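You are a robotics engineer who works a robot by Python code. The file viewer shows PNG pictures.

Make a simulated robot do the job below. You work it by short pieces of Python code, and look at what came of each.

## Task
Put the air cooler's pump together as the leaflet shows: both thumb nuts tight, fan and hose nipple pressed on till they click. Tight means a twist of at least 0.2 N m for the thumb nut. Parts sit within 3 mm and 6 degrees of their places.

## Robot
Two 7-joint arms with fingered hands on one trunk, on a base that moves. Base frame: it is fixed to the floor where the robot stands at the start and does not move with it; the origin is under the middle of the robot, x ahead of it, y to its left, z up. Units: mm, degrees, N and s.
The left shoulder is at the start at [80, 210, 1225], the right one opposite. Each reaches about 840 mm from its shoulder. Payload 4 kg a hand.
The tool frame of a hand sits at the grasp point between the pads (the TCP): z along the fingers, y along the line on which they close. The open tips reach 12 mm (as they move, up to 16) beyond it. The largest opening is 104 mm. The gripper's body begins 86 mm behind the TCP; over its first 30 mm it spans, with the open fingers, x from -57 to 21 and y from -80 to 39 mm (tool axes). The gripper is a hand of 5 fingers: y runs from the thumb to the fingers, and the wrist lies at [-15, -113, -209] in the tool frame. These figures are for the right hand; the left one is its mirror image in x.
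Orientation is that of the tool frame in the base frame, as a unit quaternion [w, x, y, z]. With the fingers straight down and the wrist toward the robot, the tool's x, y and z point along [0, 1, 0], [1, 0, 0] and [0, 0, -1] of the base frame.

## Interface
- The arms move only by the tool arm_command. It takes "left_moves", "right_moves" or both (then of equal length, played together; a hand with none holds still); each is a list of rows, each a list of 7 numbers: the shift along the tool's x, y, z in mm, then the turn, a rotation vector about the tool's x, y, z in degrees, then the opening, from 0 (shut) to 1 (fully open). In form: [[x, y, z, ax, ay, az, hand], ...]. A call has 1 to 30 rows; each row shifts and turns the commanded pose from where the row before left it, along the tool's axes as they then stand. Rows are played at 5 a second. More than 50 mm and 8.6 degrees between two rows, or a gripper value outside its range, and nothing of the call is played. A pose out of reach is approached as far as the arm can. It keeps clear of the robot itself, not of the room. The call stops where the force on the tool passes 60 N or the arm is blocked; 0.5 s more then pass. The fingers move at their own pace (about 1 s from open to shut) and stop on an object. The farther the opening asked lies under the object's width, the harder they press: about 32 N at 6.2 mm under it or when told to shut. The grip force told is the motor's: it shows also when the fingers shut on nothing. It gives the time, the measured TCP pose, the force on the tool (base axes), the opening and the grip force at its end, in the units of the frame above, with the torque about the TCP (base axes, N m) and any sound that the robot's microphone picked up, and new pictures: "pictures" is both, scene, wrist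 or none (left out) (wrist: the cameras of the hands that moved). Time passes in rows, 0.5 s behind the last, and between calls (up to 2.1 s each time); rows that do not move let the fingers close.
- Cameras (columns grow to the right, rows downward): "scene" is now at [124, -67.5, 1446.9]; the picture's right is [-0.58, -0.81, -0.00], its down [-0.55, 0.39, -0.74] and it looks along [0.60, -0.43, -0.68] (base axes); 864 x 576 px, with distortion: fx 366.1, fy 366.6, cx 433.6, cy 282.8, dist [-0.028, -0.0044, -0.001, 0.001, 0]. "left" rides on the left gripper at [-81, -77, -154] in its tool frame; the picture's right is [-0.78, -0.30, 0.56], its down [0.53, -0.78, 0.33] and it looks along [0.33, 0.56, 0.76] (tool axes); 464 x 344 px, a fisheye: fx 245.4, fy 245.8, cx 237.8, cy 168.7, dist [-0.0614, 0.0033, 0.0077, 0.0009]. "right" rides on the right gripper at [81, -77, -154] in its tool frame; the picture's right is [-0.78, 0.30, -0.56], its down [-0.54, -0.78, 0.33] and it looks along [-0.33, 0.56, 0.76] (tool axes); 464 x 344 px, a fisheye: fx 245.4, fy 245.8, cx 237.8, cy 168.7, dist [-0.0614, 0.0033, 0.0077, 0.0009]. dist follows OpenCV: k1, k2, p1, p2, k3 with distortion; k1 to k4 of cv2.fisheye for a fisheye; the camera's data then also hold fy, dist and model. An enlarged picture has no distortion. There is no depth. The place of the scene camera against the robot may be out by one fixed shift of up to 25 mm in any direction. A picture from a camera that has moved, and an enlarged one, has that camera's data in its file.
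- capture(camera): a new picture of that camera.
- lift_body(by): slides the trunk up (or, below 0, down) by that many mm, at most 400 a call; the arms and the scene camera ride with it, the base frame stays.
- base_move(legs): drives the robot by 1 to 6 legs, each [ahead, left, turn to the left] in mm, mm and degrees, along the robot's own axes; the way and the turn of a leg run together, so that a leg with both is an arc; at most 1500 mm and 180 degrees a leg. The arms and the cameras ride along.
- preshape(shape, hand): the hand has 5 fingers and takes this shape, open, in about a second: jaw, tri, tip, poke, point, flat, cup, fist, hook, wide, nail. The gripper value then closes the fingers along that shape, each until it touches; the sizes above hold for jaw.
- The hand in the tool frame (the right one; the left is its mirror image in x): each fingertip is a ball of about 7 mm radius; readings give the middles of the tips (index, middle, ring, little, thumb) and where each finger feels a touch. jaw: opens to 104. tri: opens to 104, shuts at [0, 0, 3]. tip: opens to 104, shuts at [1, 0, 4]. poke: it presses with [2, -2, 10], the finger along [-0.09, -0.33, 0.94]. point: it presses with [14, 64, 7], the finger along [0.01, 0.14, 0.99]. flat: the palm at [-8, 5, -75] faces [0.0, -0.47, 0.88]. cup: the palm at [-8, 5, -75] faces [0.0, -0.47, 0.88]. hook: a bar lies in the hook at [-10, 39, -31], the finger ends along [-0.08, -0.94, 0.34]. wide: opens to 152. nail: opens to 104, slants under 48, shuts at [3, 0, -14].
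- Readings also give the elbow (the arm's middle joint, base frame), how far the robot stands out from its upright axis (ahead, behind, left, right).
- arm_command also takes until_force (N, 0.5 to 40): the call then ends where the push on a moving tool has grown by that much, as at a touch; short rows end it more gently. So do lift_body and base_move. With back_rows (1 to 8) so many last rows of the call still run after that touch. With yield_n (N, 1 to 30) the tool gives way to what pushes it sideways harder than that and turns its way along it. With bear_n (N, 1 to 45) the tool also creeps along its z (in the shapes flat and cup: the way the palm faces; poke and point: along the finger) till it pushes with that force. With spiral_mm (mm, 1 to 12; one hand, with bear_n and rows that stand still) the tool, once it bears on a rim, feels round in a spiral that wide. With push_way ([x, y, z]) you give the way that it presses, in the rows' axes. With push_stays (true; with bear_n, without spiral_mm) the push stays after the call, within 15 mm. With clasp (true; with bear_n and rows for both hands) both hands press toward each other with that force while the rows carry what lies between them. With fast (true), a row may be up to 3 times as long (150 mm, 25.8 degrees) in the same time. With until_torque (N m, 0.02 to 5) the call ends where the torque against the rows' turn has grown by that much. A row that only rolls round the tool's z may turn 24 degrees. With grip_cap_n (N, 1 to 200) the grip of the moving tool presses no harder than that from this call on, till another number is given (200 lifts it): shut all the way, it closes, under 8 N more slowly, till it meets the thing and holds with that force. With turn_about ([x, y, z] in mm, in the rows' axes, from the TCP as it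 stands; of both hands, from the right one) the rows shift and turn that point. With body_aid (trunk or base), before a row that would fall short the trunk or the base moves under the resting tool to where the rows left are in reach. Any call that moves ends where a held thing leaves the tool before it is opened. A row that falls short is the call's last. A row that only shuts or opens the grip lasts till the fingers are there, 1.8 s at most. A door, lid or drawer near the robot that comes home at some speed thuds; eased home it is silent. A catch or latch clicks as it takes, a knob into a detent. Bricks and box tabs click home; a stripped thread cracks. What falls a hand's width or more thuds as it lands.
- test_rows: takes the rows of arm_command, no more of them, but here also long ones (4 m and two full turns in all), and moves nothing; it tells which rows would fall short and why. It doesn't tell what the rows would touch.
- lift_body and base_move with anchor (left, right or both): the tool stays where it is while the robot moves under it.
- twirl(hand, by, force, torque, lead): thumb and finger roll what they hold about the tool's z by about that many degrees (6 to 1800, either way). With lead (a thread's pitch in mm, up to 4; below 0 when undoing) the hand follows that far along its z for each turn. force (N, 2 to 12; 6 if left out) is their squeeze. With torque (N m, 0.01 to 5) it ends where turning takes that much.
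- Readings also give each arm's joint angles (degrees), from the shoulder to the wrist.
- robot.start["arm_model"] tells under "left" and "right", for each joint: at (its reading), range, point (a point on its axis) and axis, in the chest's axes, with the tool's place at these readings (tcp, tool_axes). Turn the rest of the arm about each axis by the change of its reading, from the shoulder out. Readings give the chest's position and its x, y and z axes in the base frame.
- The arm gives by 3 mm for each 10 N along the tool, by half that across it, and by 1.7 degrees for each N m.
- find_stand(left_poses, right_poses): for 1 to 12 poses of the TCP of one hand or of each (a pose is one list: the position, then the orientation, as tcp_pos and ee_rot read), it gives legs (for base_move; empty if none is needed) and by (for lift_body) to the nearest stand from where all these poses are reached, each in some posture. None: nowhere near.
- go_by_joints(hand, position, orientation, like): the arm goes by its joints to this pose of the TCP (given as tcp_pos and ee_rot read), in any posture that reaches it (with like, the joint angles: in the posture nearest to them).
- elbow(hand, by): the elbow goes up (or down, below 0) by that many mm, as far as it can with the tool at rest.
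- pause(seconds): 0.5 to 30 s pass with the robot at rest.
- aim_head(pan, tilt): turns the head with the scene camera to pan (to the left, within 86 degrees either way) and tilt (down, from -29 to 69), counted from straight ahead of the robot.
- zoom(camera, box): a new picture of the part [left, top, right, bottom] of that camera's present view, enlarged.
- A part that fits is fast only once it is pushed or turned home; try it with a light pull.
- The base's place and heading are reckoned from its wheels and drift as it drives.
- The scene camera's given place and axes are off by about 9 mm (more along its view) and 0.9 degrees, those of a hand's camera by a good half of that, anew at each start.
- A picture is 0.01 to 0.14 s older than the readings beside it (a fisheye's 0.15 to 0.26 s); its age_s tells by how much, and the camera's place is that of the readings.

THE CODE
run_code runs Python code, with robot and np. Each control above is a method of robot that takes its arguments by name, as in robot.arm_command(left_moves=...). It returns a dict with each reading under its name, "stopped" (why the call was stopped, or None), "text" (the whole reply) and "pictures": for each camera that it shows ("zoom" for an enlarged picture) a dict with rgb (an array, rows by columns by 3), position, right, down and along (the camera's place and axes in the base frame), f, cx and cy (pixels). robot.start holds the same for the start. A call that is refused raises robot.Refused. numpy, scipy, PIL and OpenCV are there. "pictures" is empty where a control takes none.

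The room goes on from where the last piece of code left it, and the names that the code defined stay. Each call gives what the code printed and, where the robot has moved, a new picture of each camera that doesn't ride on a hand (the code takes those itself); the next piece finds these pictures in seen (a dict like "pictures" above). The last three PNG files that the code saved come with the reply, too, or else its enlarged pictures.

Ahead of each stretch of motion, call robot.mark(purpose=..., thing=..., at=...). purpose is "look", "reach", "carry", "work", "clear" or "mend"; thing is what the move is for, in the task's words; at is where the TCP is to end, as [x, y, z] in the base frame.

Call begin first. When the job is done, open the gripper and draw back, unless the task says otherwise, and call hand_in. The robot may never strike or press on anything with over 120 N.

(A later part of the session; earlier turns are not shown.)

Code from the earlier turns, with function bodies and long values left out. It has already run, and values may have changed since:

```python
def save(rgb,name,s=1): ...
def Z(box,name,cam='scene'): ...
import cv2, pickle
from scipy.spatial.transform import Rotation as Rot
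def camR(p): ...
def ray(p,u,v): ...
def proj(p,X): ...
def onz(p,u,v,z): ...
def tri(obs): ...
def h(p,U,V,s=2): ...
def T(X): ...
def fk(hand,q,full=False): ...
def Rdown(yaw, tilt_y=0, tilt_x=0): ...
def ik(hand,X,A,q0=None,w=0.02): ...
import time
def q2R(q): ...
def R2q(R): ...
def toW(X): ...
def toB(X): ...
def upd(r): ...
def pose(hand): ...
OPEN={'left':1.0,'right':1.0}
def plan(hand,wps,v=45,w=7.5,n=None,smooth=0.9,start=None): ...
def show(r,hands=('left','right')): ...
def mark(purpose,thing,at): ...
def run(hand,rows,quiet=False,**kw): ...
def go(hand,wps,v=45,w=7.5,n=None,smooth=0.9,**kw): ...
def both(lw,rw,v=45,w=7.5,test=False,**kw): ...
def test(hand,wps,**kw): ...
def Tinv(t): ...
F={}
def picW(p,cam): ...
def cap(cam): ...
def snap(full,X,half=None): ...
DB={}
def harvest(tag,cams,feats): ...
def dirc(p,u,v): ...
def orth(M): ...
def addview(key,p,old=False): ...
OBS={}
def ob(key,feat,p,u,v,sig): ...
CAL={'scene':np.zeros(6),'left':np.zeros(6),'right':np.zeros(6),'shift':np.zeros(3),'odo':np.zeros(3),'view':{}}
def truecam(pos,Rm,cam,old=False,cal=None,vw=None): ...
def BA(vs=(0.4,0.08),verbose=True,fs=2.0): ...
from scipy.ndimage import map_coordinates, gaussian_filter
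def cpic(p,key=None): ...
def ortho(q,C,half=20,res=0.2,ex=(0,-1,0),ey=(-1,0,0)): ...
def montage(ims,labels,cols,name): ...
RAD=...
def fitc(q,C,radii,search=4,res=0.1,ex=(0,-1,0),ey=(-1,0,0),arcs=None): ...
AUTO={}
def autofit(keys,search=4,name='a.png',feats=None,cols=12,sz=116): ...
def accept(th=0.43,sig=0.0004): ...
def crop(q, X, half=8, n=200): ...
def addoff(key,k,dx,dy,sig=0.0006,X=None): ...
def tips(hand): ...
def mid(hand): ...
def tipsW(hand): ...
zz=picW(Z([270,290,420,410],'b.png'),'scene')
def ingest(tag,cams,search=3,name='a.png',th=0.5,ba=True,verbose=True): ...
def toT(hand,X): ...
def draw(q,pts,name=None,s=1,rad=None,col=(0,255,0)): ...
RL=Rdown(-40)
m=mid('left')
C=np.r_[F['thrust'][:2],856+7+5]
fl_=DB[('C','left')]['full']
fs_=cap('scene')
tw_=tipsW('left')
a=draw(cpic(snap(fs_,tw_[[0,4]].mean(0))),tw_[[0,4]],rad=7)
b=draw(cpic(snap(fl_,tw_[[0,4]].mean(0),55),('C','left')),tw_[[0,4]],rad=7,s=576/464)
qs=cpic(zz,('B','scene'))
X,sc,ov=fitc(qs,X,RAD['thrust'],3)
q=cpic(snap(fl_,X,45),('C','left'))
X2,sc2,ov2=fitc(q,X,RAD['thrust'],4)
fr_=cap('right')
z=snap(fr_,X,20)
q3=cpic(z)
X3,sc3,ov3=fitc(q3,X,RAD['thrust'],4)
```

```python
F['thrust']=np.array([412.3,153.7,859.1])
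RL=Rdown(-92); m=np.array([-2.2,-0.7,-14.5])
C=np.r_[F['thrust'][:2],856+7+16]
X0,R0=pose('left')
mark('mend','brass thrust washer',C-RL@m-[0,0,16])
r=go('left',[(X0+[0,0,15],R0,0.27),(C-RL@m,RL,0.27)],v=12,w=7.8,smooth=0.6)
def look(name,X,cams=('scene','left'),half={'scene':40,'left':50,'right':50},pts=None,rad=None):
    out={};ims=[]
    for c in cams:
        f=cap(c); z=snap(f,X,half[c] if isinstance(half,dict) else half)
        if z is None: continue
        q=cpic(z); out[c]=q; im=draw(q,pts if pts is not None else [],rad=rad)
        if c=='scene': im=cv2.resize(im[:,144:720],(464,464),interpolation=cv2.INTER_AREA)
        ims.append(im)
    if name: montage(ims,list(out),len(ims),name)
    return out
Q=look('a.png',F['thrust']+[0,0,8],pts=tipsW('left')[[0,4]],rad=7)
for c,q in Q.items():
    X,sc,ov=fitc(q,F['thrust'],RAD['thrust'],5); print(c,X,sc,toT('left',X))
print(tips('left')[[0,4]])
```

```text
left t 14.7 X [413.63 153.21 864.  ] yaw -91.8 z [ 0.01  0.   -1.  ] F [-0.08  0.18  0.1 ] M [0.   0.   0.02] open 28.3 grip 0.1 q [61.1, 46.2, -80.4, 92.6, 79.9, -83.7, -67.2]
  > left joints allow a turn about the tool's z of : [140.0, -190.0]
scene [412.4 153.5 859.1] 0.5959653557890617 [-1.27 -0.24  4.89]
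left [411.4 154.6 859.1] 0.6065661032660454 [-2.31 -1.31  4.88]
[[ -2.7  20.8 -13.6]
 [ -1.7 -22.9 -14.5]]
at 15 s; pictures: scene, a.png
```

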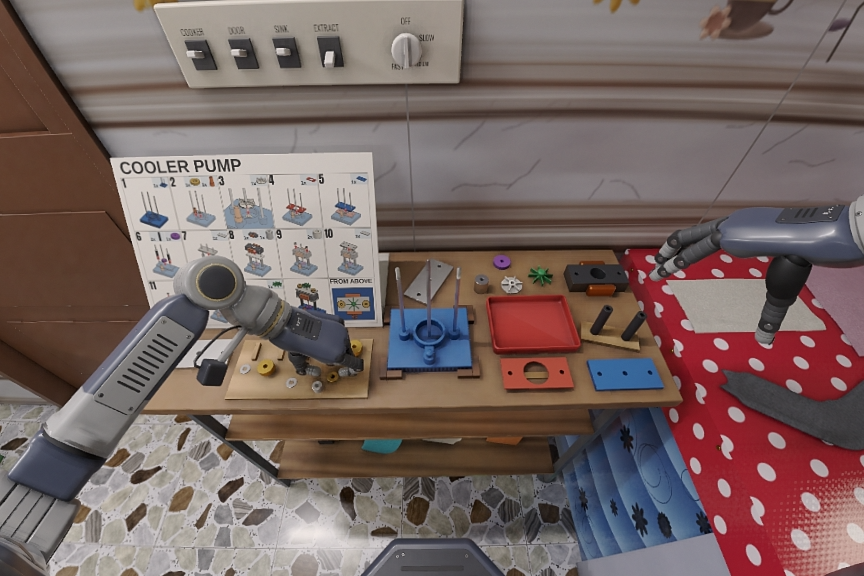

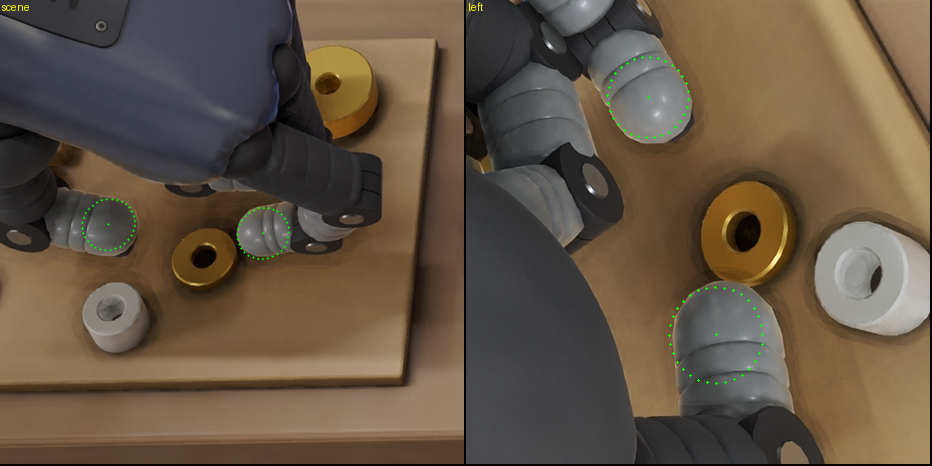

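```python
def still(o,n): return [[0,0,0,0,0,0,float(o)] for _ in range(n)]
mark('reach','brass thrust washer',pose('left')[0]-[0,0,16])
r=run('left',[[0,0,6,0,0,0,.27],[0,0,4,0,0,0,.27]]+still(.27,4),bear_n=3)
print(tips('left')[[0,4]],tipsW('left')[[0,4]])
```

```text
left t 16.2 X [413.54 153.93 850.1 ] yaw -91.8 z [ 0.01 -0.   -1.  ] F [0.12 0.49 1.8 ] M [-0.02  0.03  0.01] open 28.3 grip 0.1 q [61.4, 44.6, -81.5, 91.0, 78.7, -82.5, -69.1]
  > left_mean force : [-0.02, 0.21, 0.84]
  > left_touch : [[-5.5, 16.9, -6.8], None, None, None, [-1.6, -21.7, -6.9]]
  > right_mean force : [-0.18, 0.15, -0.05]
  > left joints allow a turn about the tool's z of : [140.0, -190.0]
[[ -1.2  20.8 -15.2]
 [ -1.7 -22.9 -14.5]] [[411.58 133.2  865.31]
 [412.47 176.89 864.57]]
at 16 s; pictures: scene
```

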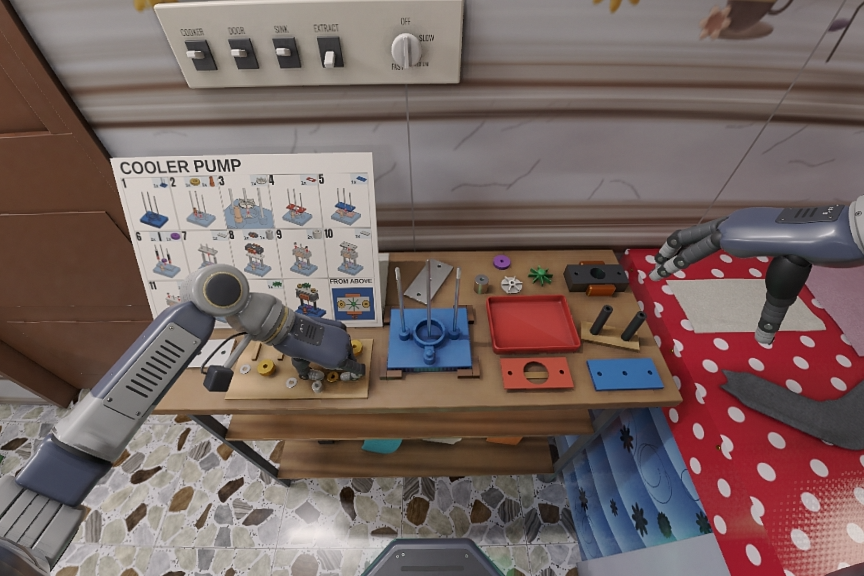

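```python
r=run('left',still(0,2),bear_n=3,grip_cap_n=5)
print(tips('left')[[0,4]])
mark('carry','brass thrust washer',F['rodC']+[0,0,-10])
r=run('left',[[0,0,-8,0,0,0,0]]*3)
print(tips('left')[[0,4]])
Q=look('a.png',tipsW('left')[[0,4]].mean(0),cams=('scene','left','right'),half={'scene':25,'left':35,'right':18})
```

```text
left t 17.1 X [413.86 151.9  849.3 ] yaw -91.8 z [ 0.01 -0.   -1.  ] F [ 0.46 -0.57  4.5 ] M [-0.04 -0.02  0.  ] open 15.4 grip 1.6 q [61.4, 44.6, -81.4, 91.0, 78.8, -82.5, -69.1]
  > left_mean force : [-0.25, -1.0, 2.81]
  > left_touch : [[-5.3, 13.0, -8.2], None, None, None, [0.4, -8.8, -9.1]]
  > right_mean force : [0.01, 0.08, -0.09]
  > left joints allow a turn about the tool's z of : [140.0, -190.0]
[[ -2.6  13.8 -14. ]
 [ -2.4 -14.8 -15.4]]
left t 18.2 X [414.17 153.99 870.4 ] yaw -91.8 z [ 0.01 -0.   -1.  ] F [-0.22  0.01 -0.1 ] M [-0.01  0.04 -0.02] open 11.7 grip 4.3 q [60.6, 46.6, -79.2, 93.2, 80.2, -84.7, -66.3]
  > left_touch : [[1.0, 6.7, -7.5], None, None, None, [1.5, -8.9, -6.3]]
  > left joints allow a turn about the tool's z of : [140.0, -190.0]
[[ -3.1  12.1 -14.2]
 [ -3.5 -14.9 -15.1]]
at 18 s; pictures: scene, a.png
```

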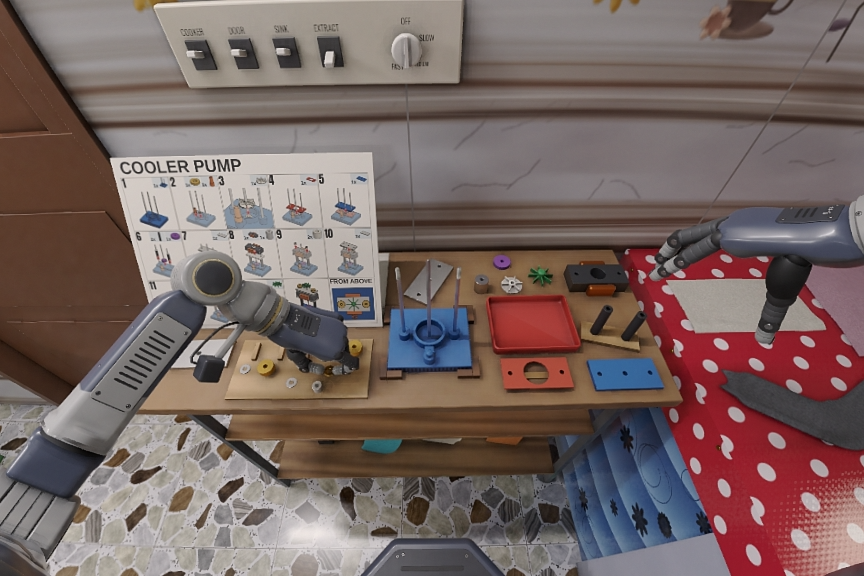

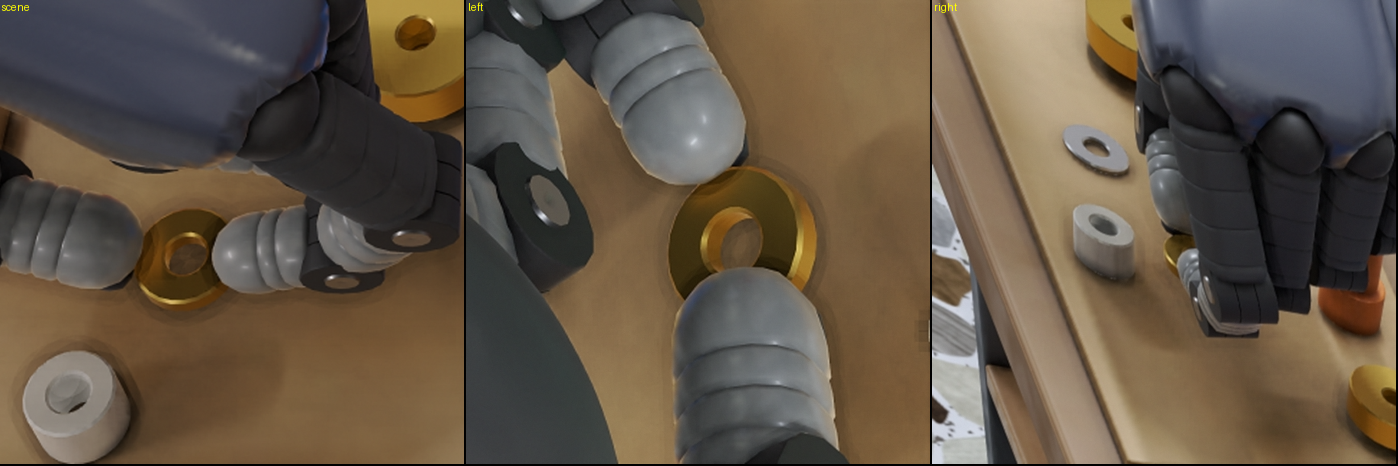

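```python
from scipy.optimize import minimize
def prep(q,sg):
    g=np.sqrt(q['rgb'].astype(float)+4)
    return gaussian_filter(g,(sg,sg,0),order=(0,1,0))*sg,gaussian_filter(g,(sg,sg,0),order=(1,0,0))*sg
def circ_pts(C,Rm,circles,n=48):
    th=np.linspace(0,2*np.pi,n,endpoint=False); P_=[];T_=[]
    for c in circles:
        r,off=c[0],np.array(c[1] if np.ndim(c[1]) else [0,0,c[1]],float)
        P_.append(np.c_[r*np.cos(th),r*np.sin(th),0*th]+off); T_.append(np.c_[-np.sin(th),np.cos(th),0*th])
    return C+np.vstack(P_)@Rm.T,np.vstack(T_)@Rm.T
def escore(q,G,Pw,Tw,sat=0.8):
    uv=proj(q,Pw); t=proj(q,Pw+0.1*Tw)-uv; t/=np.linalg.norm(t,axis=1)[:,None]+1e-9
    mx=uv[:,0].astype(np.float32)[None];my=uv[:,1].astype(np.float32)[None]
    co=[uv[:,1],uv[:,0]]
    gx=np.stack([map_coordinates(G[0][...,c],co,order=1) for c in range(3)],1); gy=np.stack([map_coordinates(G[1][...,c],co,order=1) for c in range(3)],1)
    gn=np.linalg.norm(-gx*t[:,1:2]+gy*t[:,0:1],axis=1); gt=np.linalg.norm(gx*t[:,0:1]+gy*t[:,1:2],axis=1)
    e=np.maximum(gn-1.5*gt,0); return np.mean(e/(e+0.25*sat))
def fitm(Qs,model,C0,R0=np.eye(3),free=(1,1,1,1,1,0),rng=(2,2,2,6,6,3),trials=10,name=None,prior=0.004,seed=0):
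    # model(C,R)->(points,tangents); parameters: shift (world) and turn (world, deg)
    fr=np.array(free,bool); rng=np.array(rng,float); qs=list(Qs.values()); rs=np.random.RandomState(seed)
    def PR(x):
        p=np.zeros(6);p[fr]=x*rng[fr]; return np.array(C0)+p[:3],Rot.from_rotvec(np.radians(p[3:])).as_matrix()@R0
    mmpx=[np.linalg.norm(np.array(C0)-q['position'])/q['f'] for q in qs]
    Gs=[[prep(q,max(0.9,s/m)) for q,m in zip(qs,mmpx)] for s in(0.45,0.16)]
    def f(x,l):
        Pw,Tw=model(*PR(x)); return -np.mean([escore(q,G,Pw,Tw) for q,G in zip(qs,Gs[l])])+prior*np.sum(x**2)
    n=fr.sum(); cand=[np.zeros(n)]+list(rs.uniform(-1,1,(trials*60,n))); cand.sort(key=lambda x:f(x,0)); best=[]
    for x in cand[:trials]:
        s=minimize(f,x,args=(0,),method='Nelder-Mead',options=dict(initial_simplex=np.vstack([x,x+0.2*np.eye(n)]),maxfev=250,xatol=0.02,fatol=1e-3)); best.append((s.fun,s.x))
    best.sort(key=lambda a:a[0]); out=[]
    for _,x in best[:3]:
        s=minimize(f,x,args=(1,),method='Nelder-Mead',options=dict(initial_simplex=np.vstack([x,x+0.1*np.eye(n)]),maxfev=400,xatol=0.005,fatol=1e-4)); out.append((s.fun,s.x))
    out.sort(key=lambda a:a[0]); C,Rm=PR(out[0][1]); Pw,Tw=model(C,Rm)
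    scs=[round(float(escore(q,G,Pw,Tw)),2) for q,G in zip(qs,Gs[1])]
    if name: overlay(Qs,Pw[::2],name,C)
    return C,Rm,scs
def overlay(Qs,Pw,name,C=None,half=None,extra=None,n=420):
    ims=[]; C=Pw.mean(0) if C is None else C
    half=half or (np.linalg.norm(Pw-C,axis=1).max()+7)
    for c,q in Qs.items():
        im,ex,ey=crop(q,C,half,n); d=np.cross(ex,ey); o=q['position']
        for PP,col in((Pw,(0,255,0)),(extra,(255,0,255))):
            if PP is None: continue
            for X in PP:
                Y=o+(X-o)*((C-o)@d)/((X-o)@d); u=((Y-C)@ex/half+1)*n/2; v=((Y-C)@ey/half+1)*n/2
                cv2.circle(im,(int(round(u)),int(round(v))),1,col,-1)
        ims.append(im)
    montage(ims,list(Qs),len(ims),name)
def ringm(circles): return lambda C,Rm: circ_pts(C,Rm,circles)
def toWld(hand,p): X,R_=pose(hand); return X+R_@np.array(p,float)
t0=time.time()
C,Rm,sc=fitm({k:Q[k] for k in('scene','left')},ringm([(4,0),(8.8,0)]),toWld('left',[-2,-1,-9]),rng=(2.5,2.5,3,12,12,1),name='a.png')
print(C,toT('left',C),Rm[:,2].round(3),sc,time.time()-t0)
```

```text
[413.42 154.77 878.73] [-0.72 -0.76 -8.33] [-0.02  0.03  1.  ] [0.59, 0.53] 2.1382219791412354
at 18 s; pictures: a.png
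```

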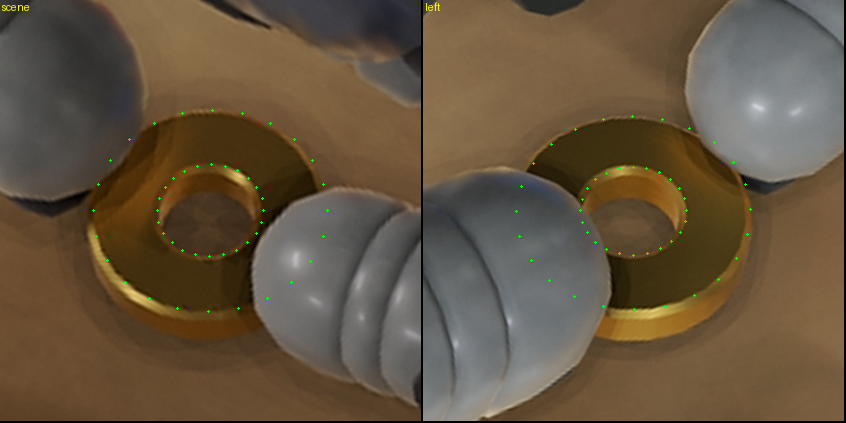

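```python
hp=toT('left',C); RL=Rdown(-65)
tgt=F['rodC']+[0,0,9]-RL@hp
X0,R0=pose('left')
r=go('left',[(X0+[0,0,60],R0,0),([440,115,1075],Rdown(-75),0),(tgt+[0,10,14],RL,0),(tgt,RL,0)],v=40,smooth=0.8)
def rodm(kind):
    # outline of a rod's tip, seen from a camera: top circle + silhouette lines
    return (1.5,5.0) if kind=='rodC' else (2.0,1.2)
def sil(q,C,axis,r,z0,z1,n=12):
    d=C-q['position']; s=np.cross(d,axis); s/=np.linalg.norm(s); zz_=np.linspace(z0,z1,n)
    return np.vstack([C+sg*r*s+zz_[:,None]*axis for sg in(-1,1)]),np.tile(axis,(2*n,1))
Q=look('a.png',F['rodC']+[0,0,4],cams=('scene','left','right'),half={'scene':25,'left':35,'right':20})
```

```text
left t 21.0 X [ 485.59   -7.88 1060.5 ] yaw -65.1 z [ 0.    0.01 -1.  ] F [ 0.29 -0.42  0.2 ] M [ 0.04  0.02 -0.01] open 11.6 grip 4.7 q [25.3, 74.4, -64.0, 92.8, 76.8, -79.0, -4.8]
  > left_touch : [[0.7, 6.4, -8.5], None, None, None, [1.0, -9.4, -7.5]]
  > left joints allow a turn about the tool's z of : [110.0, -180.0]
at 21 s; pictures: scene, a.png
```

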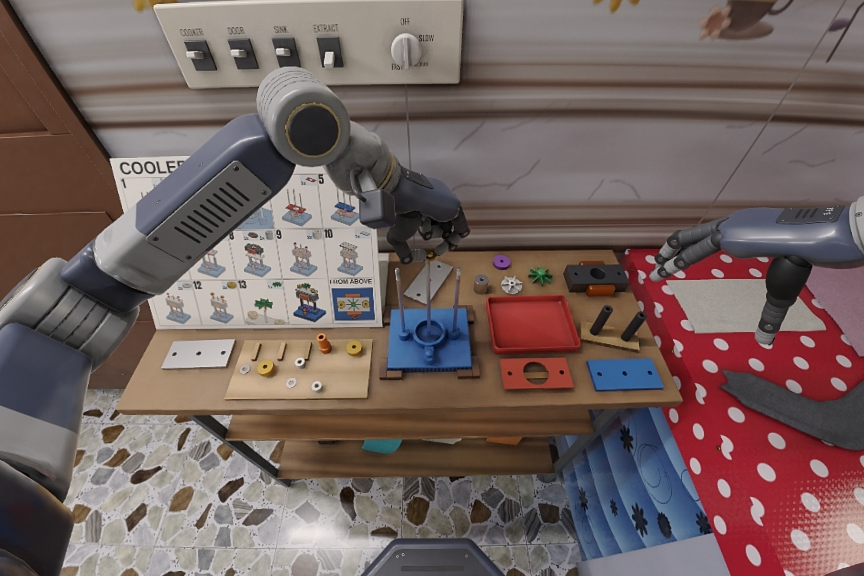

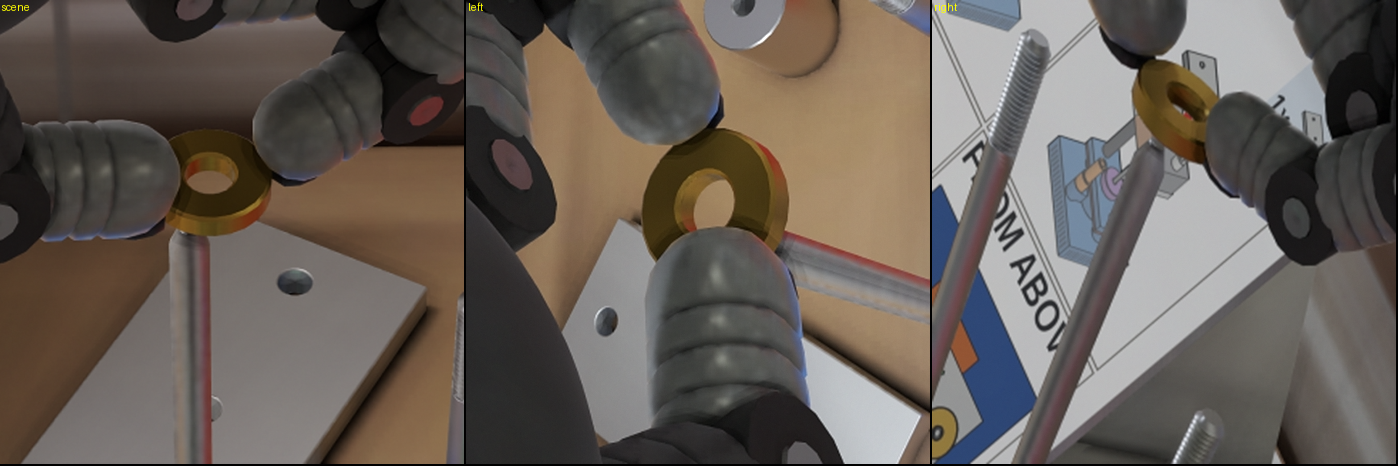

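```python
UP=np.array([0,0,1.])
def lat(q,C):
    s=np.cross(np.array(C)-q['position'],UP); return s/np.linalg.norm(s)
def rodlat(q,C,z0=-40,z1=-8,r=2.95,rng=3.5):
    s=lat(q,C); m=np.linalg.norm(C-q['position'])/q['f']; G=prep(q,max(0.9,0.2/m)); best=[]
    for d in np.arange(-rng,rng+.01,0.05):
        Pw,Tw=sil(q,C+d*s,UP,r,z0,z1,30); n=len(Pw)//2
        a,b=escore(q,G,Pw[:n],Tw[:n],2.5),escore(q,G,Pw[n:],Tw[n:],2.5); best.append((np.sqrt(a)+np.sqrt(b),d))
    sc,d=max(best); return d,sc/2
def align(Qs,rod,z0=-40,z1=-8,r=2.95):
    out={}
    for c,q in Qs.items():
        d,sc=rodlat(q,F[rod],z0,z1,r); q2=dict(q); q2['position']=q['position']-d*lat(q,F[rod]); out[c]=q2; print('  rod in',c,round(d,2),round(sc,2),end=';')
    print(); return out
def rodpts(rod,zs=(0,)):
    th=np.linspace(0,2*np.pi,16,endpoint=False); rr=1.5 if rod=='rodC' else 2
    return np.vstack([F[rod]+np.c_[rr*np.cos(th),rr*np.sin(th),0*th]]+[F[rod]+[0,0,-z] for z in range(2,30,2)])
def aimcheck(Qs,rod,model,C0,R0=np.eye(3),depth=3,free=(1,1,1,1,1,0),rng=(2,2,2,6,6,3),name='a.png',z0=-40,z1=-8,half=None,r=2.95):
    Qa=align(Qs,rod,z0,z1,r)
    C,Rm,sc=fitm(Qa,model,C0,R0,free,rng)
    A=[];b=[]
    for c,q in Qa.items():
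        Ci,_,si=fitm({c:q},model,C,Rm,free=(1,1,0,0,0,0),rng=(1,1,1,1,1,1),trials=3)
        s=lat(q,F[rod]); A.append(s[:2]); b.append((Ci-depth*Rm[:,2]-F[rod])@s); print('  ',c,'shift',(Ci-C)[:2],'lat %.2f'%b[-1],si,end=';')
    print(); B=C-depth*Rm[:,2]
    d2=np.linalg.lstsq(np.array(A),np.array(b),rcond=None)[0] if len(A)>1 else None
    print('mouth - tip',B-F[rod],'by laterals',d2,'axis',Rm[:,2].round(3),sc)
    overlay(Qa,model(C,Rm)[0][::2],name,(C+F[rod])/2,half,rodpts(rod))
    return C,Rm,B-F[rod],d2
C,Rm,d,d2=aimcheck(Q,'rodC',ringm([(4,0),(8.8,0)]),toWld('left',hp),depth=3,half=20)
print(toT('left',C),hp)
```

```text
rod in scene -0.0 0.67;  rod in left -1.35 0.64;  rod in right 1.6 0.8;
   scene shift [0.28 0.12] lat 2.86 [0.34];   left shift [-0.16 -0.06] lat 3.00 [0.58];   right shift [ 0.03 -0.01] lat 1.60 [0.37];
mouth - tip [-0.18 -2.98  4.28] by laterals [-0.19 -2.98] axis [-0.01 -0.05  1.  ] [0.29, 0.58, 0.37]
[-1.47  0.81 -6.13] [-0.72 -0.76 -8.33]
at 21 s; pictures: a.png
```

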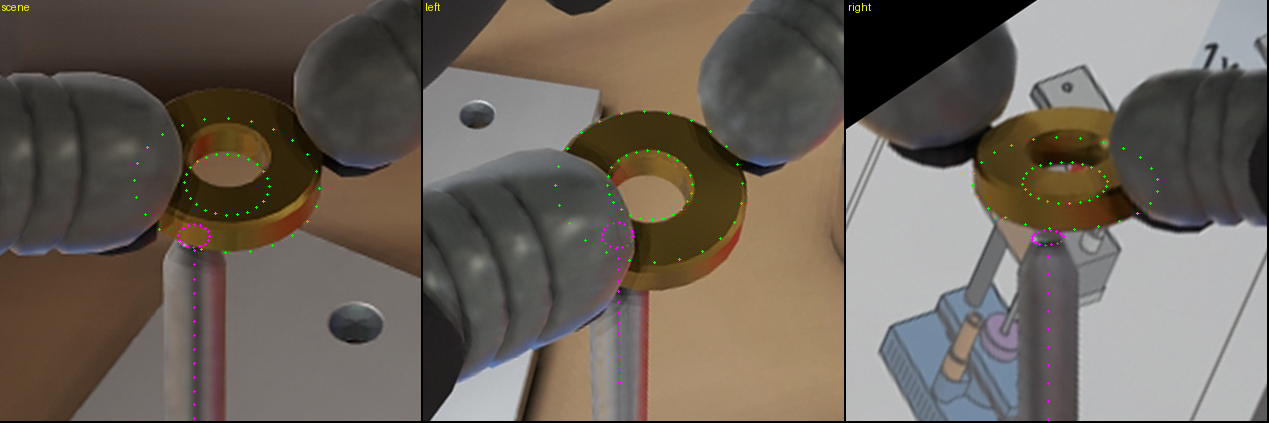

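```python
harvest('D',['left'],['rotor','slinger','imp','plBn','plBc','plBf','gasL','gasR','covL','covC','staL','tubeL','tubeR','nutR','nipple','spA','spB','rodR','rodL'])
harvest('D',['right'],['rotor','slinger','gasL','covL','nutR','spB','plBn','tubeR'])
harvest('D',['scene'],['rotor','slinger','gasL','covL','nutR','spB','plBn','plAc'])
for c in('left','right','scene'): addview(('D',c),DB[('D',c)]['full'])
autofit([('D','left'),('D','right'),('D','scene')],6,'b.png')
print({k[1][0]+k[2]:(round(v[1],2),v[2][:2].round(1).tolist()) for k,v in AUTO.items()}); accept(0.5)
X0,R0=pose('left')
r=go('left',[(X0+[0.2,3.0,-2],R0,0),(X0+[0.2,3.0,-10],R0,0)],v=4,smooth=0.3,until_force=2.5)
Q=look('a.png',F['rodC']+[0,0,0],cams=('scene','left','right'),half={'scene':18,'left':30,'right':15})
```

```text
{'lrotor': (0.56, [-1.7, 1.6]), 'lslinger': (0.21, [-1.9, 1.3]), 'limp': (0.63, [-1.8, 1.6]), 'lplBn': (0.37, [3.0, 4.7]), 'lplBc': (0.35, [-4.6, 2.4]), 'lplBf': (0.7, [-1.2, 1.7]), 'lgasL': (0.69, [-2.2, 2.4]), 'lgasR': (0.7, [-2.2, 2.5]), 'lcovL': (0.71, [-2.5, 2.2]), 'lcovC': (0.71, [-2.6, 2.3]), 'lstaL': (0.68, [-2.3, 1.6]), 'ltubeL': (0.63, [-2.8, 2.0]), 'ltubeR': (0.59, [-2.8, 1.7]), 'lnutR': (0.71, [-1.5, 2.3]), 'rrotor': (0.55, [1.3, -0.4]), 'rslinger': (0.64, [1.3, -0.1]), 'rgasL': (0.71, [1.4, -0.4]), 'rcovL': (0.71, [1.7, -0.4]), 'rnutR': (0.57, [1.3, -0.4]), 'rspB': (0.62, [1.5, -0.2]), 'rplBn': (0.71, [1.5, -0.4]), 'rtubeR': (0.65, [1.5, -0.5]), 'srotor': (0.58, [-0.1, 0.1]), 'sslinger': (0.67, [-0.1, 0.1]), 'sgasL': (0.7, [0.1, 0.0]), 'scovL': (0.71, [0.0, -0.1]), 'snutR': (0.62, [0.2, 0.0]), 'sspB': (0.69, [0.1, 0.1]), 'splBn': (0.71, [0.1, 0.2]), 'splAc': (0.71, [0.1, 0.1])}
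left t 22.9 X [ 486.56   -4.53 1050.8 ] yaw -65.1 z [ 0.  0. -1.] F [-0.15 -1.69  0.5 ] M [0.02 0.04 0.  ] open 11.9 grip 5.2 q [26.2, 72.8, -64.7, 93.1, 76.0, -78.3, -5.8]
  > left_touch : [[0.8, 6.8, -7.2], None, None, None, [1.5, -8.2, -8.1]]
  > left joints allow a turn about the tool's z of : [110.0, -190.0]
at 23 s; pictures: scene, b.png, a.png
```

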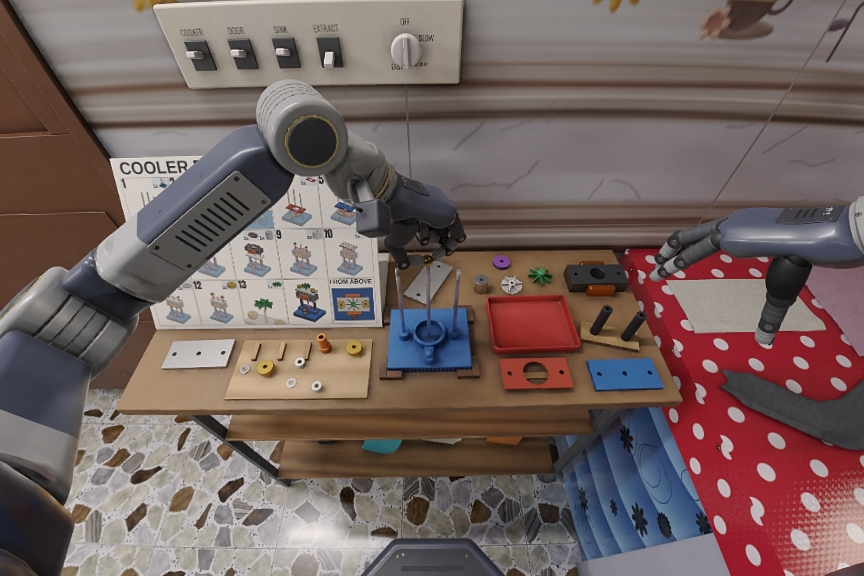

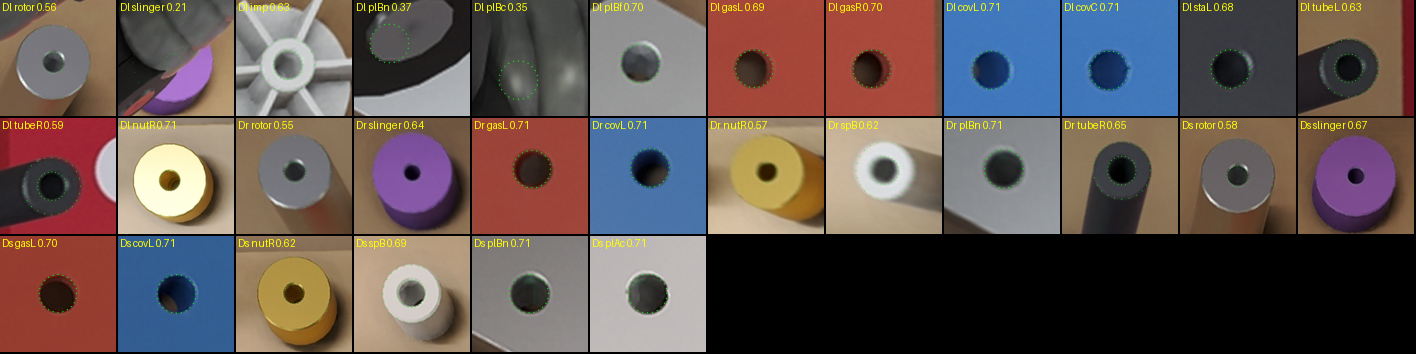

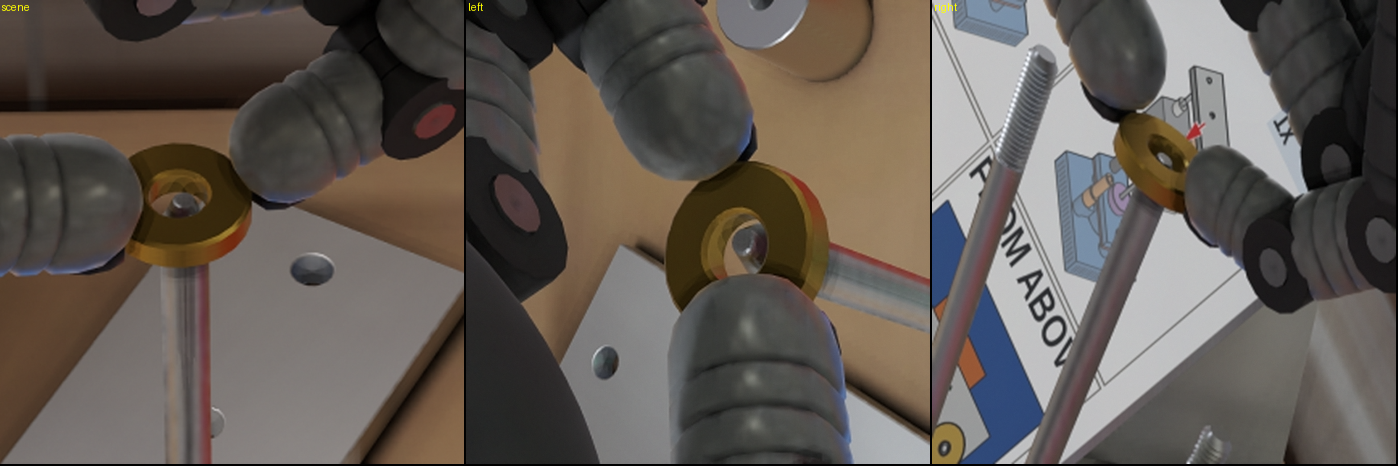

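```python
X0,R0=pose('left')
r=go('left',[(X0+[0,-0.5,-17],R0,0)],v=5,until_force=3)
if not r['stopped']:
    mark('clear','brass thrust washer',X0+[0,0,25])
    r=run('left',still(0.25,2))
    Q=look('a.png',[485,-5,900],cams=('scene','left'),half={'scene':35,'left':40})
```

```text
left t 24.2 X [ 486.1    -5.49 1035.  ] yaw -65.1 z [ 0.  0. -1.] F [-0.5  -2.93  0.8 ] M [-0.01 -0.    0.02] open 12.1 grip 5.2 q [27.1, 71.4, -66.8, 93.5, 75.1, -76.3, -6.3]
  > left_touch : [[-0.2, 7.8, -7.9], None, None, None, [0.5, -8.9, -9.0]]
  > left joints allow a turn about the tool's z of : [140.0, -190.0]
left t 25.9 X [ 486.13   -2.76 1033.9 ] yaw -65.1 z [ 0.  0. -1.] F [-0.43  0.25  0.  ] M [-0.   -0.02  0.  ] open 25.7 grip 0.2 q [27.2, 71.4, -66.8, 93.5, 75.1, -76.4, -6.4]
  > left_mean force : [-0.43, -0.23, 0.07]
  > right_mean force : [0.14, -0.03, 0.06]
  > left joints allow a turn about the tool's z of : [140.0, -190.0]
  > heard : thud
at 26 s; pictures: scene, a.png
```

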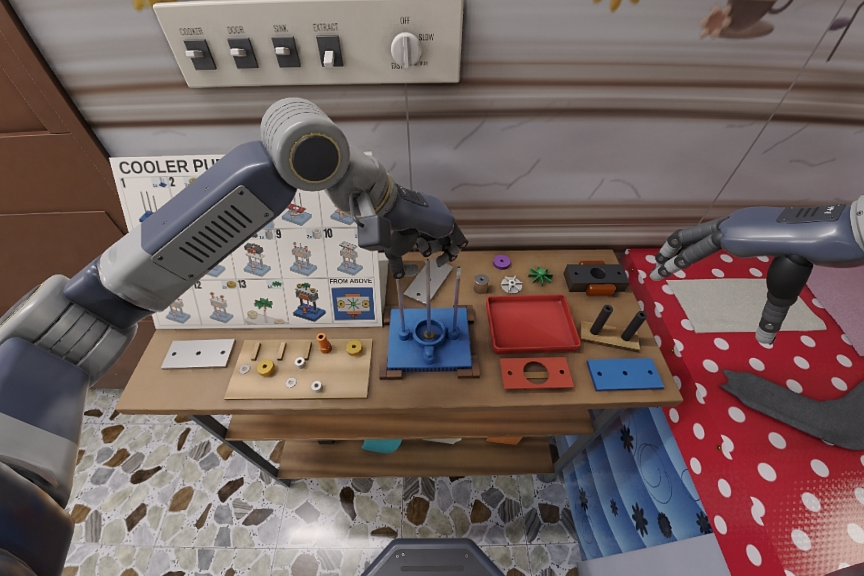

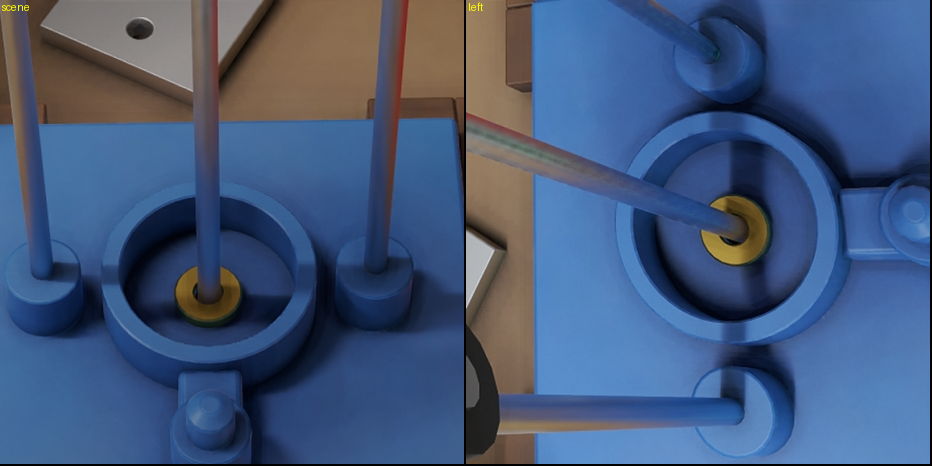

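```python
dd=BA(vs=(0.7,0.08))
print({k:v.round(2) for k,v in CAL['view'].items()})
for k in('rodL','rodC','rodR','nipple','nutR'): print(k,F[k])
def localize(cam,feats,tag,search=4):
    # per-view pose of a camera from known features (translation mostly)
    harvest(tag,[cam],feats); key=(tag,cam); addview(key,DB[key]['full']); autofit([key],search,'tmp.png'); 
    print({k[2]:round(v[1],2) for k,v in AUTO.items()}); accept(0.5)
localize('left',['rotor','imp','plBf','gasL','gasR','covL','staL','tubeL','nutR','nipple','spB'],'E')
localize('right',['rotor','slinger','gasL','covL','nutR','spB','plBn','tubeR'],'E')
dd=BA(vs=(0.7,0.08),verbose=False)
Q={c:cpic(snap(cap(c),[442,-5,890],hh),('E',c)) for c,hh in(('scene',25),('left',25),('right',20))}
overlay(Q,np.array([[442,-5,890.]]),'a.png',np.array([442,-5,890.]),25)
Qn={c:cpic(DB[(t,c)]['z']['nipple'],(t,c)) for t,c in(('start','scene'),('A','left'),('start','right'))}
overlay(Qn,F['nipple'][None],'b.png',F['nipple']-[0,0,20],28)
```

```text
cost 36.488409168298396 n 186
scene [ 0.95 -0.37  6.13  0.71  0.27  0.19] +- [2.   3.23 3.84 0.09 0.1  0.1 ]
left [-4.03  0.49  4.26 -0.07  0.18 -0.1 ] +- [1.32 1.04 1.8  0.09 0.09 0.1 ]
right [ 2.57  3.04  2.62  0.09  0.16 -0.5 ] +- [1.4  1.15 1.86 0.1  0.08 0.1 ]
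shift [ -1.58  -1.97 -11.95] odo [ 1.38 -1.11  0.35]
rms mm {('A', 'left'): 0.11, ('A', 'right'): 0.1, ('A', 'scene'): 0.1, ('B', 'left'): 0.07, ('B', 'scene'): 0.09, ('C', 'left'): 0.03, ('D', 'left'): 0.1, ('D', 'right'): 0.13, ('D', 'scene'): 0.09, ('pre', 'right'): 0.17, ('start', 'left'): 0.18, ('start', 'right'): 0.14, ('start', 'scene'): 0.16}
worst [(('start', 'scene', 'rotor'), 0.4), (('start', 'scene', 'thrust0'), 0.4), (('start', 'left', 'thrust0'), 0.4), (('start', 'left', 'wA'), 0.3), (('start', 'right', 'nutR'), 0.3), (('start', 'left', 'wB'), 0.3), (('pre', 'right', 'spB'), 0.2), (('pre', 'right', 'plAc'), 0.2)]
{('A', 'left'): array([-0.45, -0.58, -0.67, -0.01,  0.05, -0.02]), ('A', 'right'): array([ 0.31, -0.3 ,  0.24, -0.03, -0.02,  0.01]), ('A', 'scene'): array([ 0.02, -0.02, -0.01,  0.  , -0.  ,  0.  ]), ('B', 'left'): array([-0.63,  0.9 ,  0.33,  0.02,  0.02, -0.06]), ('B', 'scene'): array([ 0.06,  0.04, -0.12,  0.  , -0.01, -0.01]), ('C', 'left'): array([ 0.44,  0.76,  0.81,  0.05, -0.03,  0.01]), ('D', 'left'): array([ 1.01, -1.01, -0.24, -0.06, -0.  ,  0.07]), ('D', 'right'): array([-0.73,  0.2 ,  0.12,  0.02,  0.02, -0.01]), ('D', 'scene'): array([-0.04,  0.01, -0.06, -0.  , -0.01,  0.  ]), ('pre', 'right'): array([ 0.36,  0.8 , -0.8 , -0.02,  0.03,  0.04]), ('start', 'left'): array([-0.01, -0.03, -0.17,  0.01,  0.01,  0.  ]), ('start', 'right'): array([-0.31, -0.73,  0.41, -0.02, -0.05, -0.02]), ('start', 'scene'): array([-0.03, -0.06,  0.15, -0.  ,  0.  , -0.  ])}
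rodL [ 484.41   38.17 1043.84]
rodC [ 484.8    -5.   1059.77]
rodR [ 485.37  -48.26 1043.79]
nipple [466.79 175.18 895.57]
nutR [463.62 124.01 869.63]
{'rotor': 0.53, 'imp': 0.63, 'plBf': 0.66, 'gasL': 0.7, 'gasR': 0.7, 'covL': 0.71, 'staL': 0.66, 'tubeL': 0.58, 'nutR': 0.71}
{'rotor': 0.56, 'slinger': 0.65, 'gasL': 0.71, 'covL': 0.71, 'nutR': 0.57, 'spB': 0.62, 'plBn': 0.71, 'tubeR': 0.65}
at 26 s; pictures: tmp.png, a.png, b.png
```

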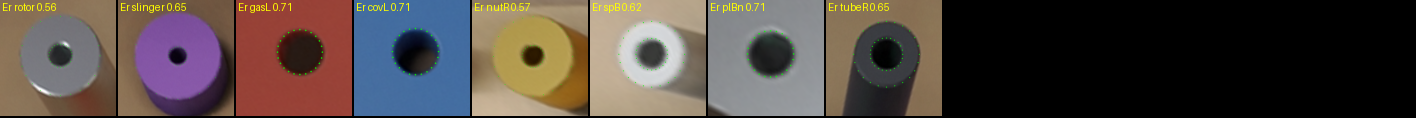

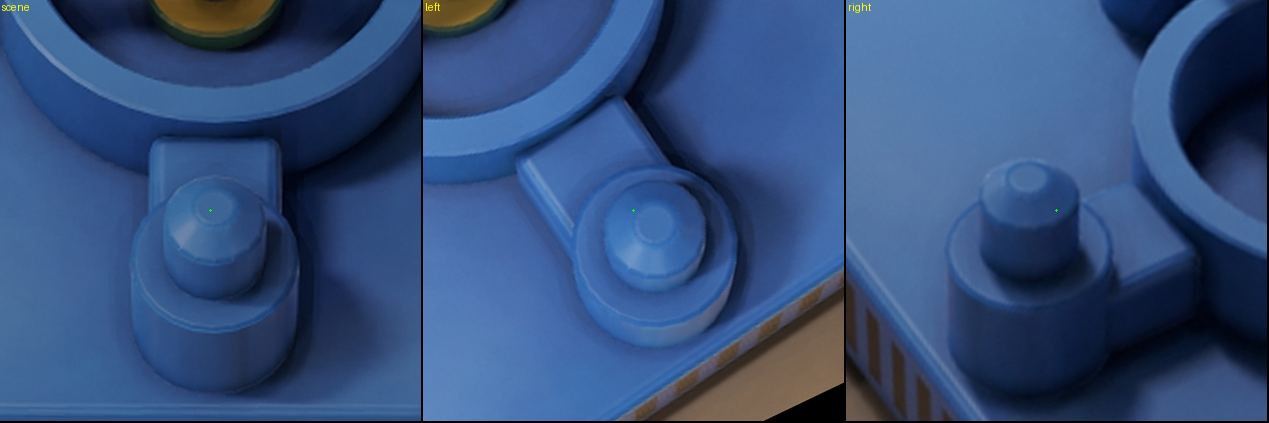

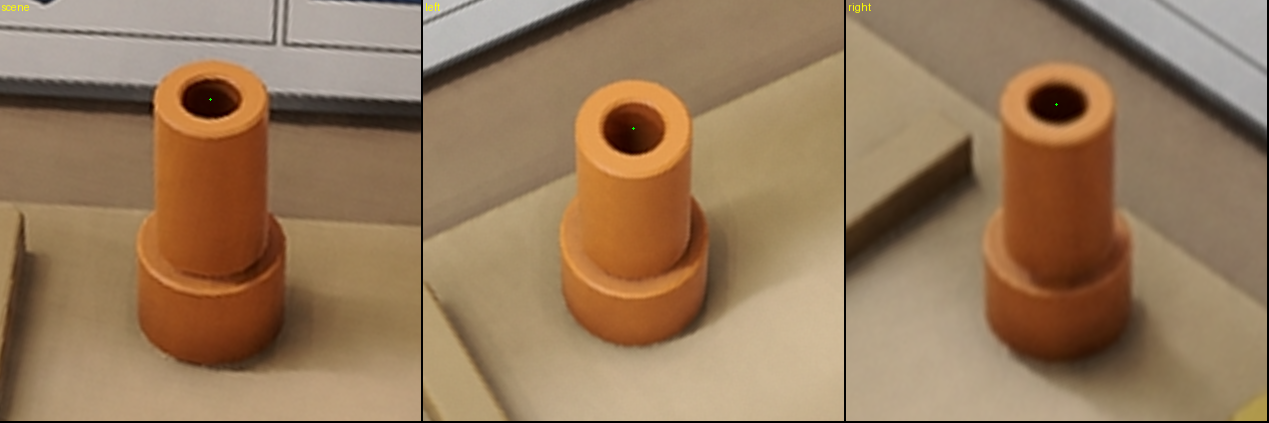

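```python
def cray(q,C,half,u,v,n=420):
    _,ex,ey=crop(q,C,1,2); Y=np.array(C)+(2*u/n-1)*half*ex+(2*v/n-1)*half*ey; uv=proj(q,Y)[0]; return (q,uv[0],uv[1])
C0=np.array([442,-5,890.])
X,e=tri([cray(Q['scene'],C0,25,213,208),cray(Q['left'],C0,25,654-423,225),cray(Q['right'],C0,25,1026-846,178)]); print('stub tip',X,e); F['stub']=X
Cb,_,sc=fitm(Q,ringm([(9.8,0)]),X-[0,0,13],free=(1,1,1,0,0,0),rng=(1,1,4,1,1,1),name='a.png'); print('boss top',Cb,sc)
Cc,_,sc=fitm(Q,ringm([(5.9,0)]),X-[0,0,4],free=(1,1,1,0,0,0),rng=(1,1,2.5,1,1,1)); print('cone base',Cc,sc)
Qr={c:cpic(snap(cap(c),[485,-5,880],hh),('E',c)) for c,hh in(('scene',40),('left',40),('right',35))}
Cr,_,sc=fitm(Qr,ringm([(23,0),(27.8,0)]),[485,-5,883],free=(1,1,1,0,0,0),rng=(1,1,6,1,1,1),name='b.png'); print('ring top',Cr,sc)
Cw,_,sc=fitm(Qr,ringm([(8.8,0)]),[485,-5,872],free=(1,1,1,0,0,0),rng=(1.5,1.5,4,1,1,1)); print('thrust top',Cw,sc)
for y in(38,-48):
    Cx,_,sc=fitm(Qr,ringm([(9.8,0)]),[485,y,883],free=(1,1,1,0,0,0),rng=(1.5,1.5,4,1,1,1)); print('boss',Cx,sc)
for zz0 in(870,857):
    Cx,_,sc=fitm(Qn,ringm([(9.9,0)]),np.r_[F['nipple'][:2],zz0],free=(0,0,1,0,0,0),rng=(1,1,4,1,1,1)); print('nipple ring',Cx,sc)
```

```text
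stub tip [437.77  -5.27 897.78] [0.2, 0.2, 0.0]
boss top [437.53  -5.54 885.73] [0.45, 0.65, 0.46]
cone base [437.92  -5.47 895.45] [0.47, 0.5, 0.5]
ring top [484.71  -4.61 885.81] [0.69, 0.74, 0.66]
thrust top [485.56  -4.44 873.44] [0.75, 0.73, 0.73]
boss [484.87  38.72 885.67] [0.54, 0.62, 0.55]
boss [485.16 -47.64 885.95] [0.53, 0.51, 0.63]
nipple ring [466.85 175.44 869.13] [0.54, 0.6, 0.38]
nipple ring [466.85 175.44 856.04] [0.48, 0.44, 0.55]
at 26 s; pictures: a.png, b.png
```

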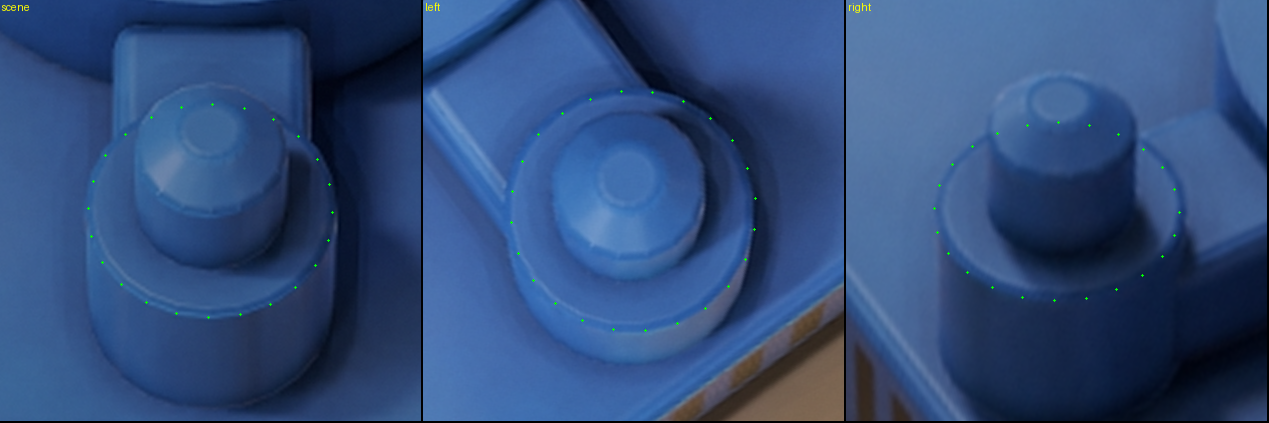

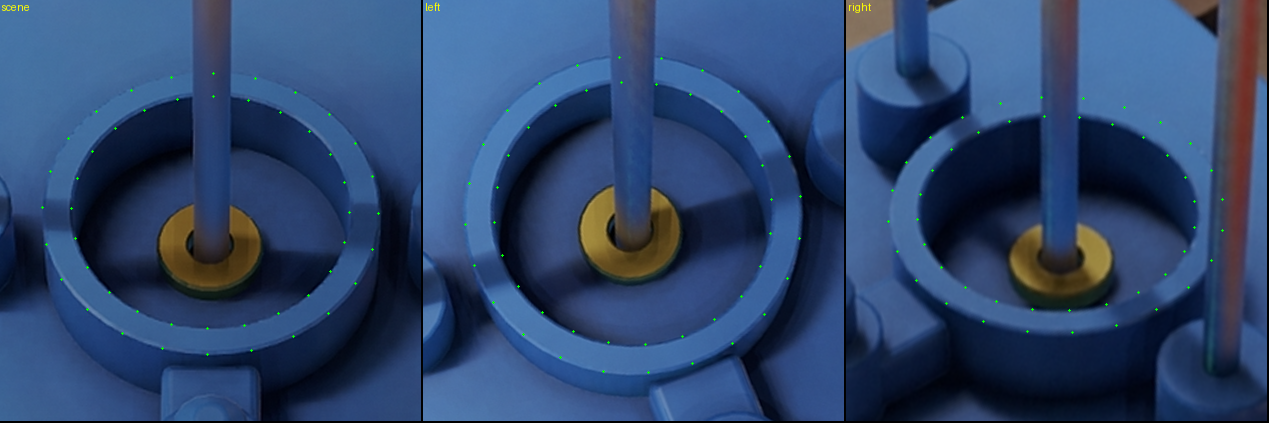

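```python
RN=Rdown(-90,20)
X0,R0=pose('left')
hov=F['nipple']+[-25,0,75]
wps=[(X0+[0,0,38],R0,0.27),([462,70,1075],Rdown(-74,7),0.4),(hov,RN,0.7)]
test('left',wps,v=40)
mark('reach','hose nipple',F['nipple']+[0,0,-8])
r=go('left',wps,v=40,smooth=0.6)
r=upd(robot.preshape(shape='tip',hand='left')); OPEN['left']=1.0; print(r['left_fingertips'],r['left_opening'])
```

```text
9 every row is in reach
left fingertips at the last pose, as now bent (base frame): [[652.0, -257.0, 982.0], [660.0, -235.0, 1018.0], [673.0, -237.0, 1030.0], [681.0, -239.0, 1042.0], [668.0, -219.0, 984.0]]
left t 28.2 X [441.26 173.85 969.8 ] yaw -90.3 z [ 0.34 -0.01 -0.94] F [-0.34  0.29 -0.5 ] M [ 0.03 -0.03 -0.02] open 71.8 grip 0.1 q [67.6, 52.8, -73.3, 108.1, 81.4, -80.1, -66.1]
  > left joints allow a turn about the tool's z of : [170.0, -200.0]
[[-0.3, 58.0, 2.5], [8.7, -3.8, -48.3], [25.3, -6.6, -55.0], [35.8, -8.2, -62.0], [0.5, -58.8, 1.0]] 97.5
at 29 s; pictures: scene
```

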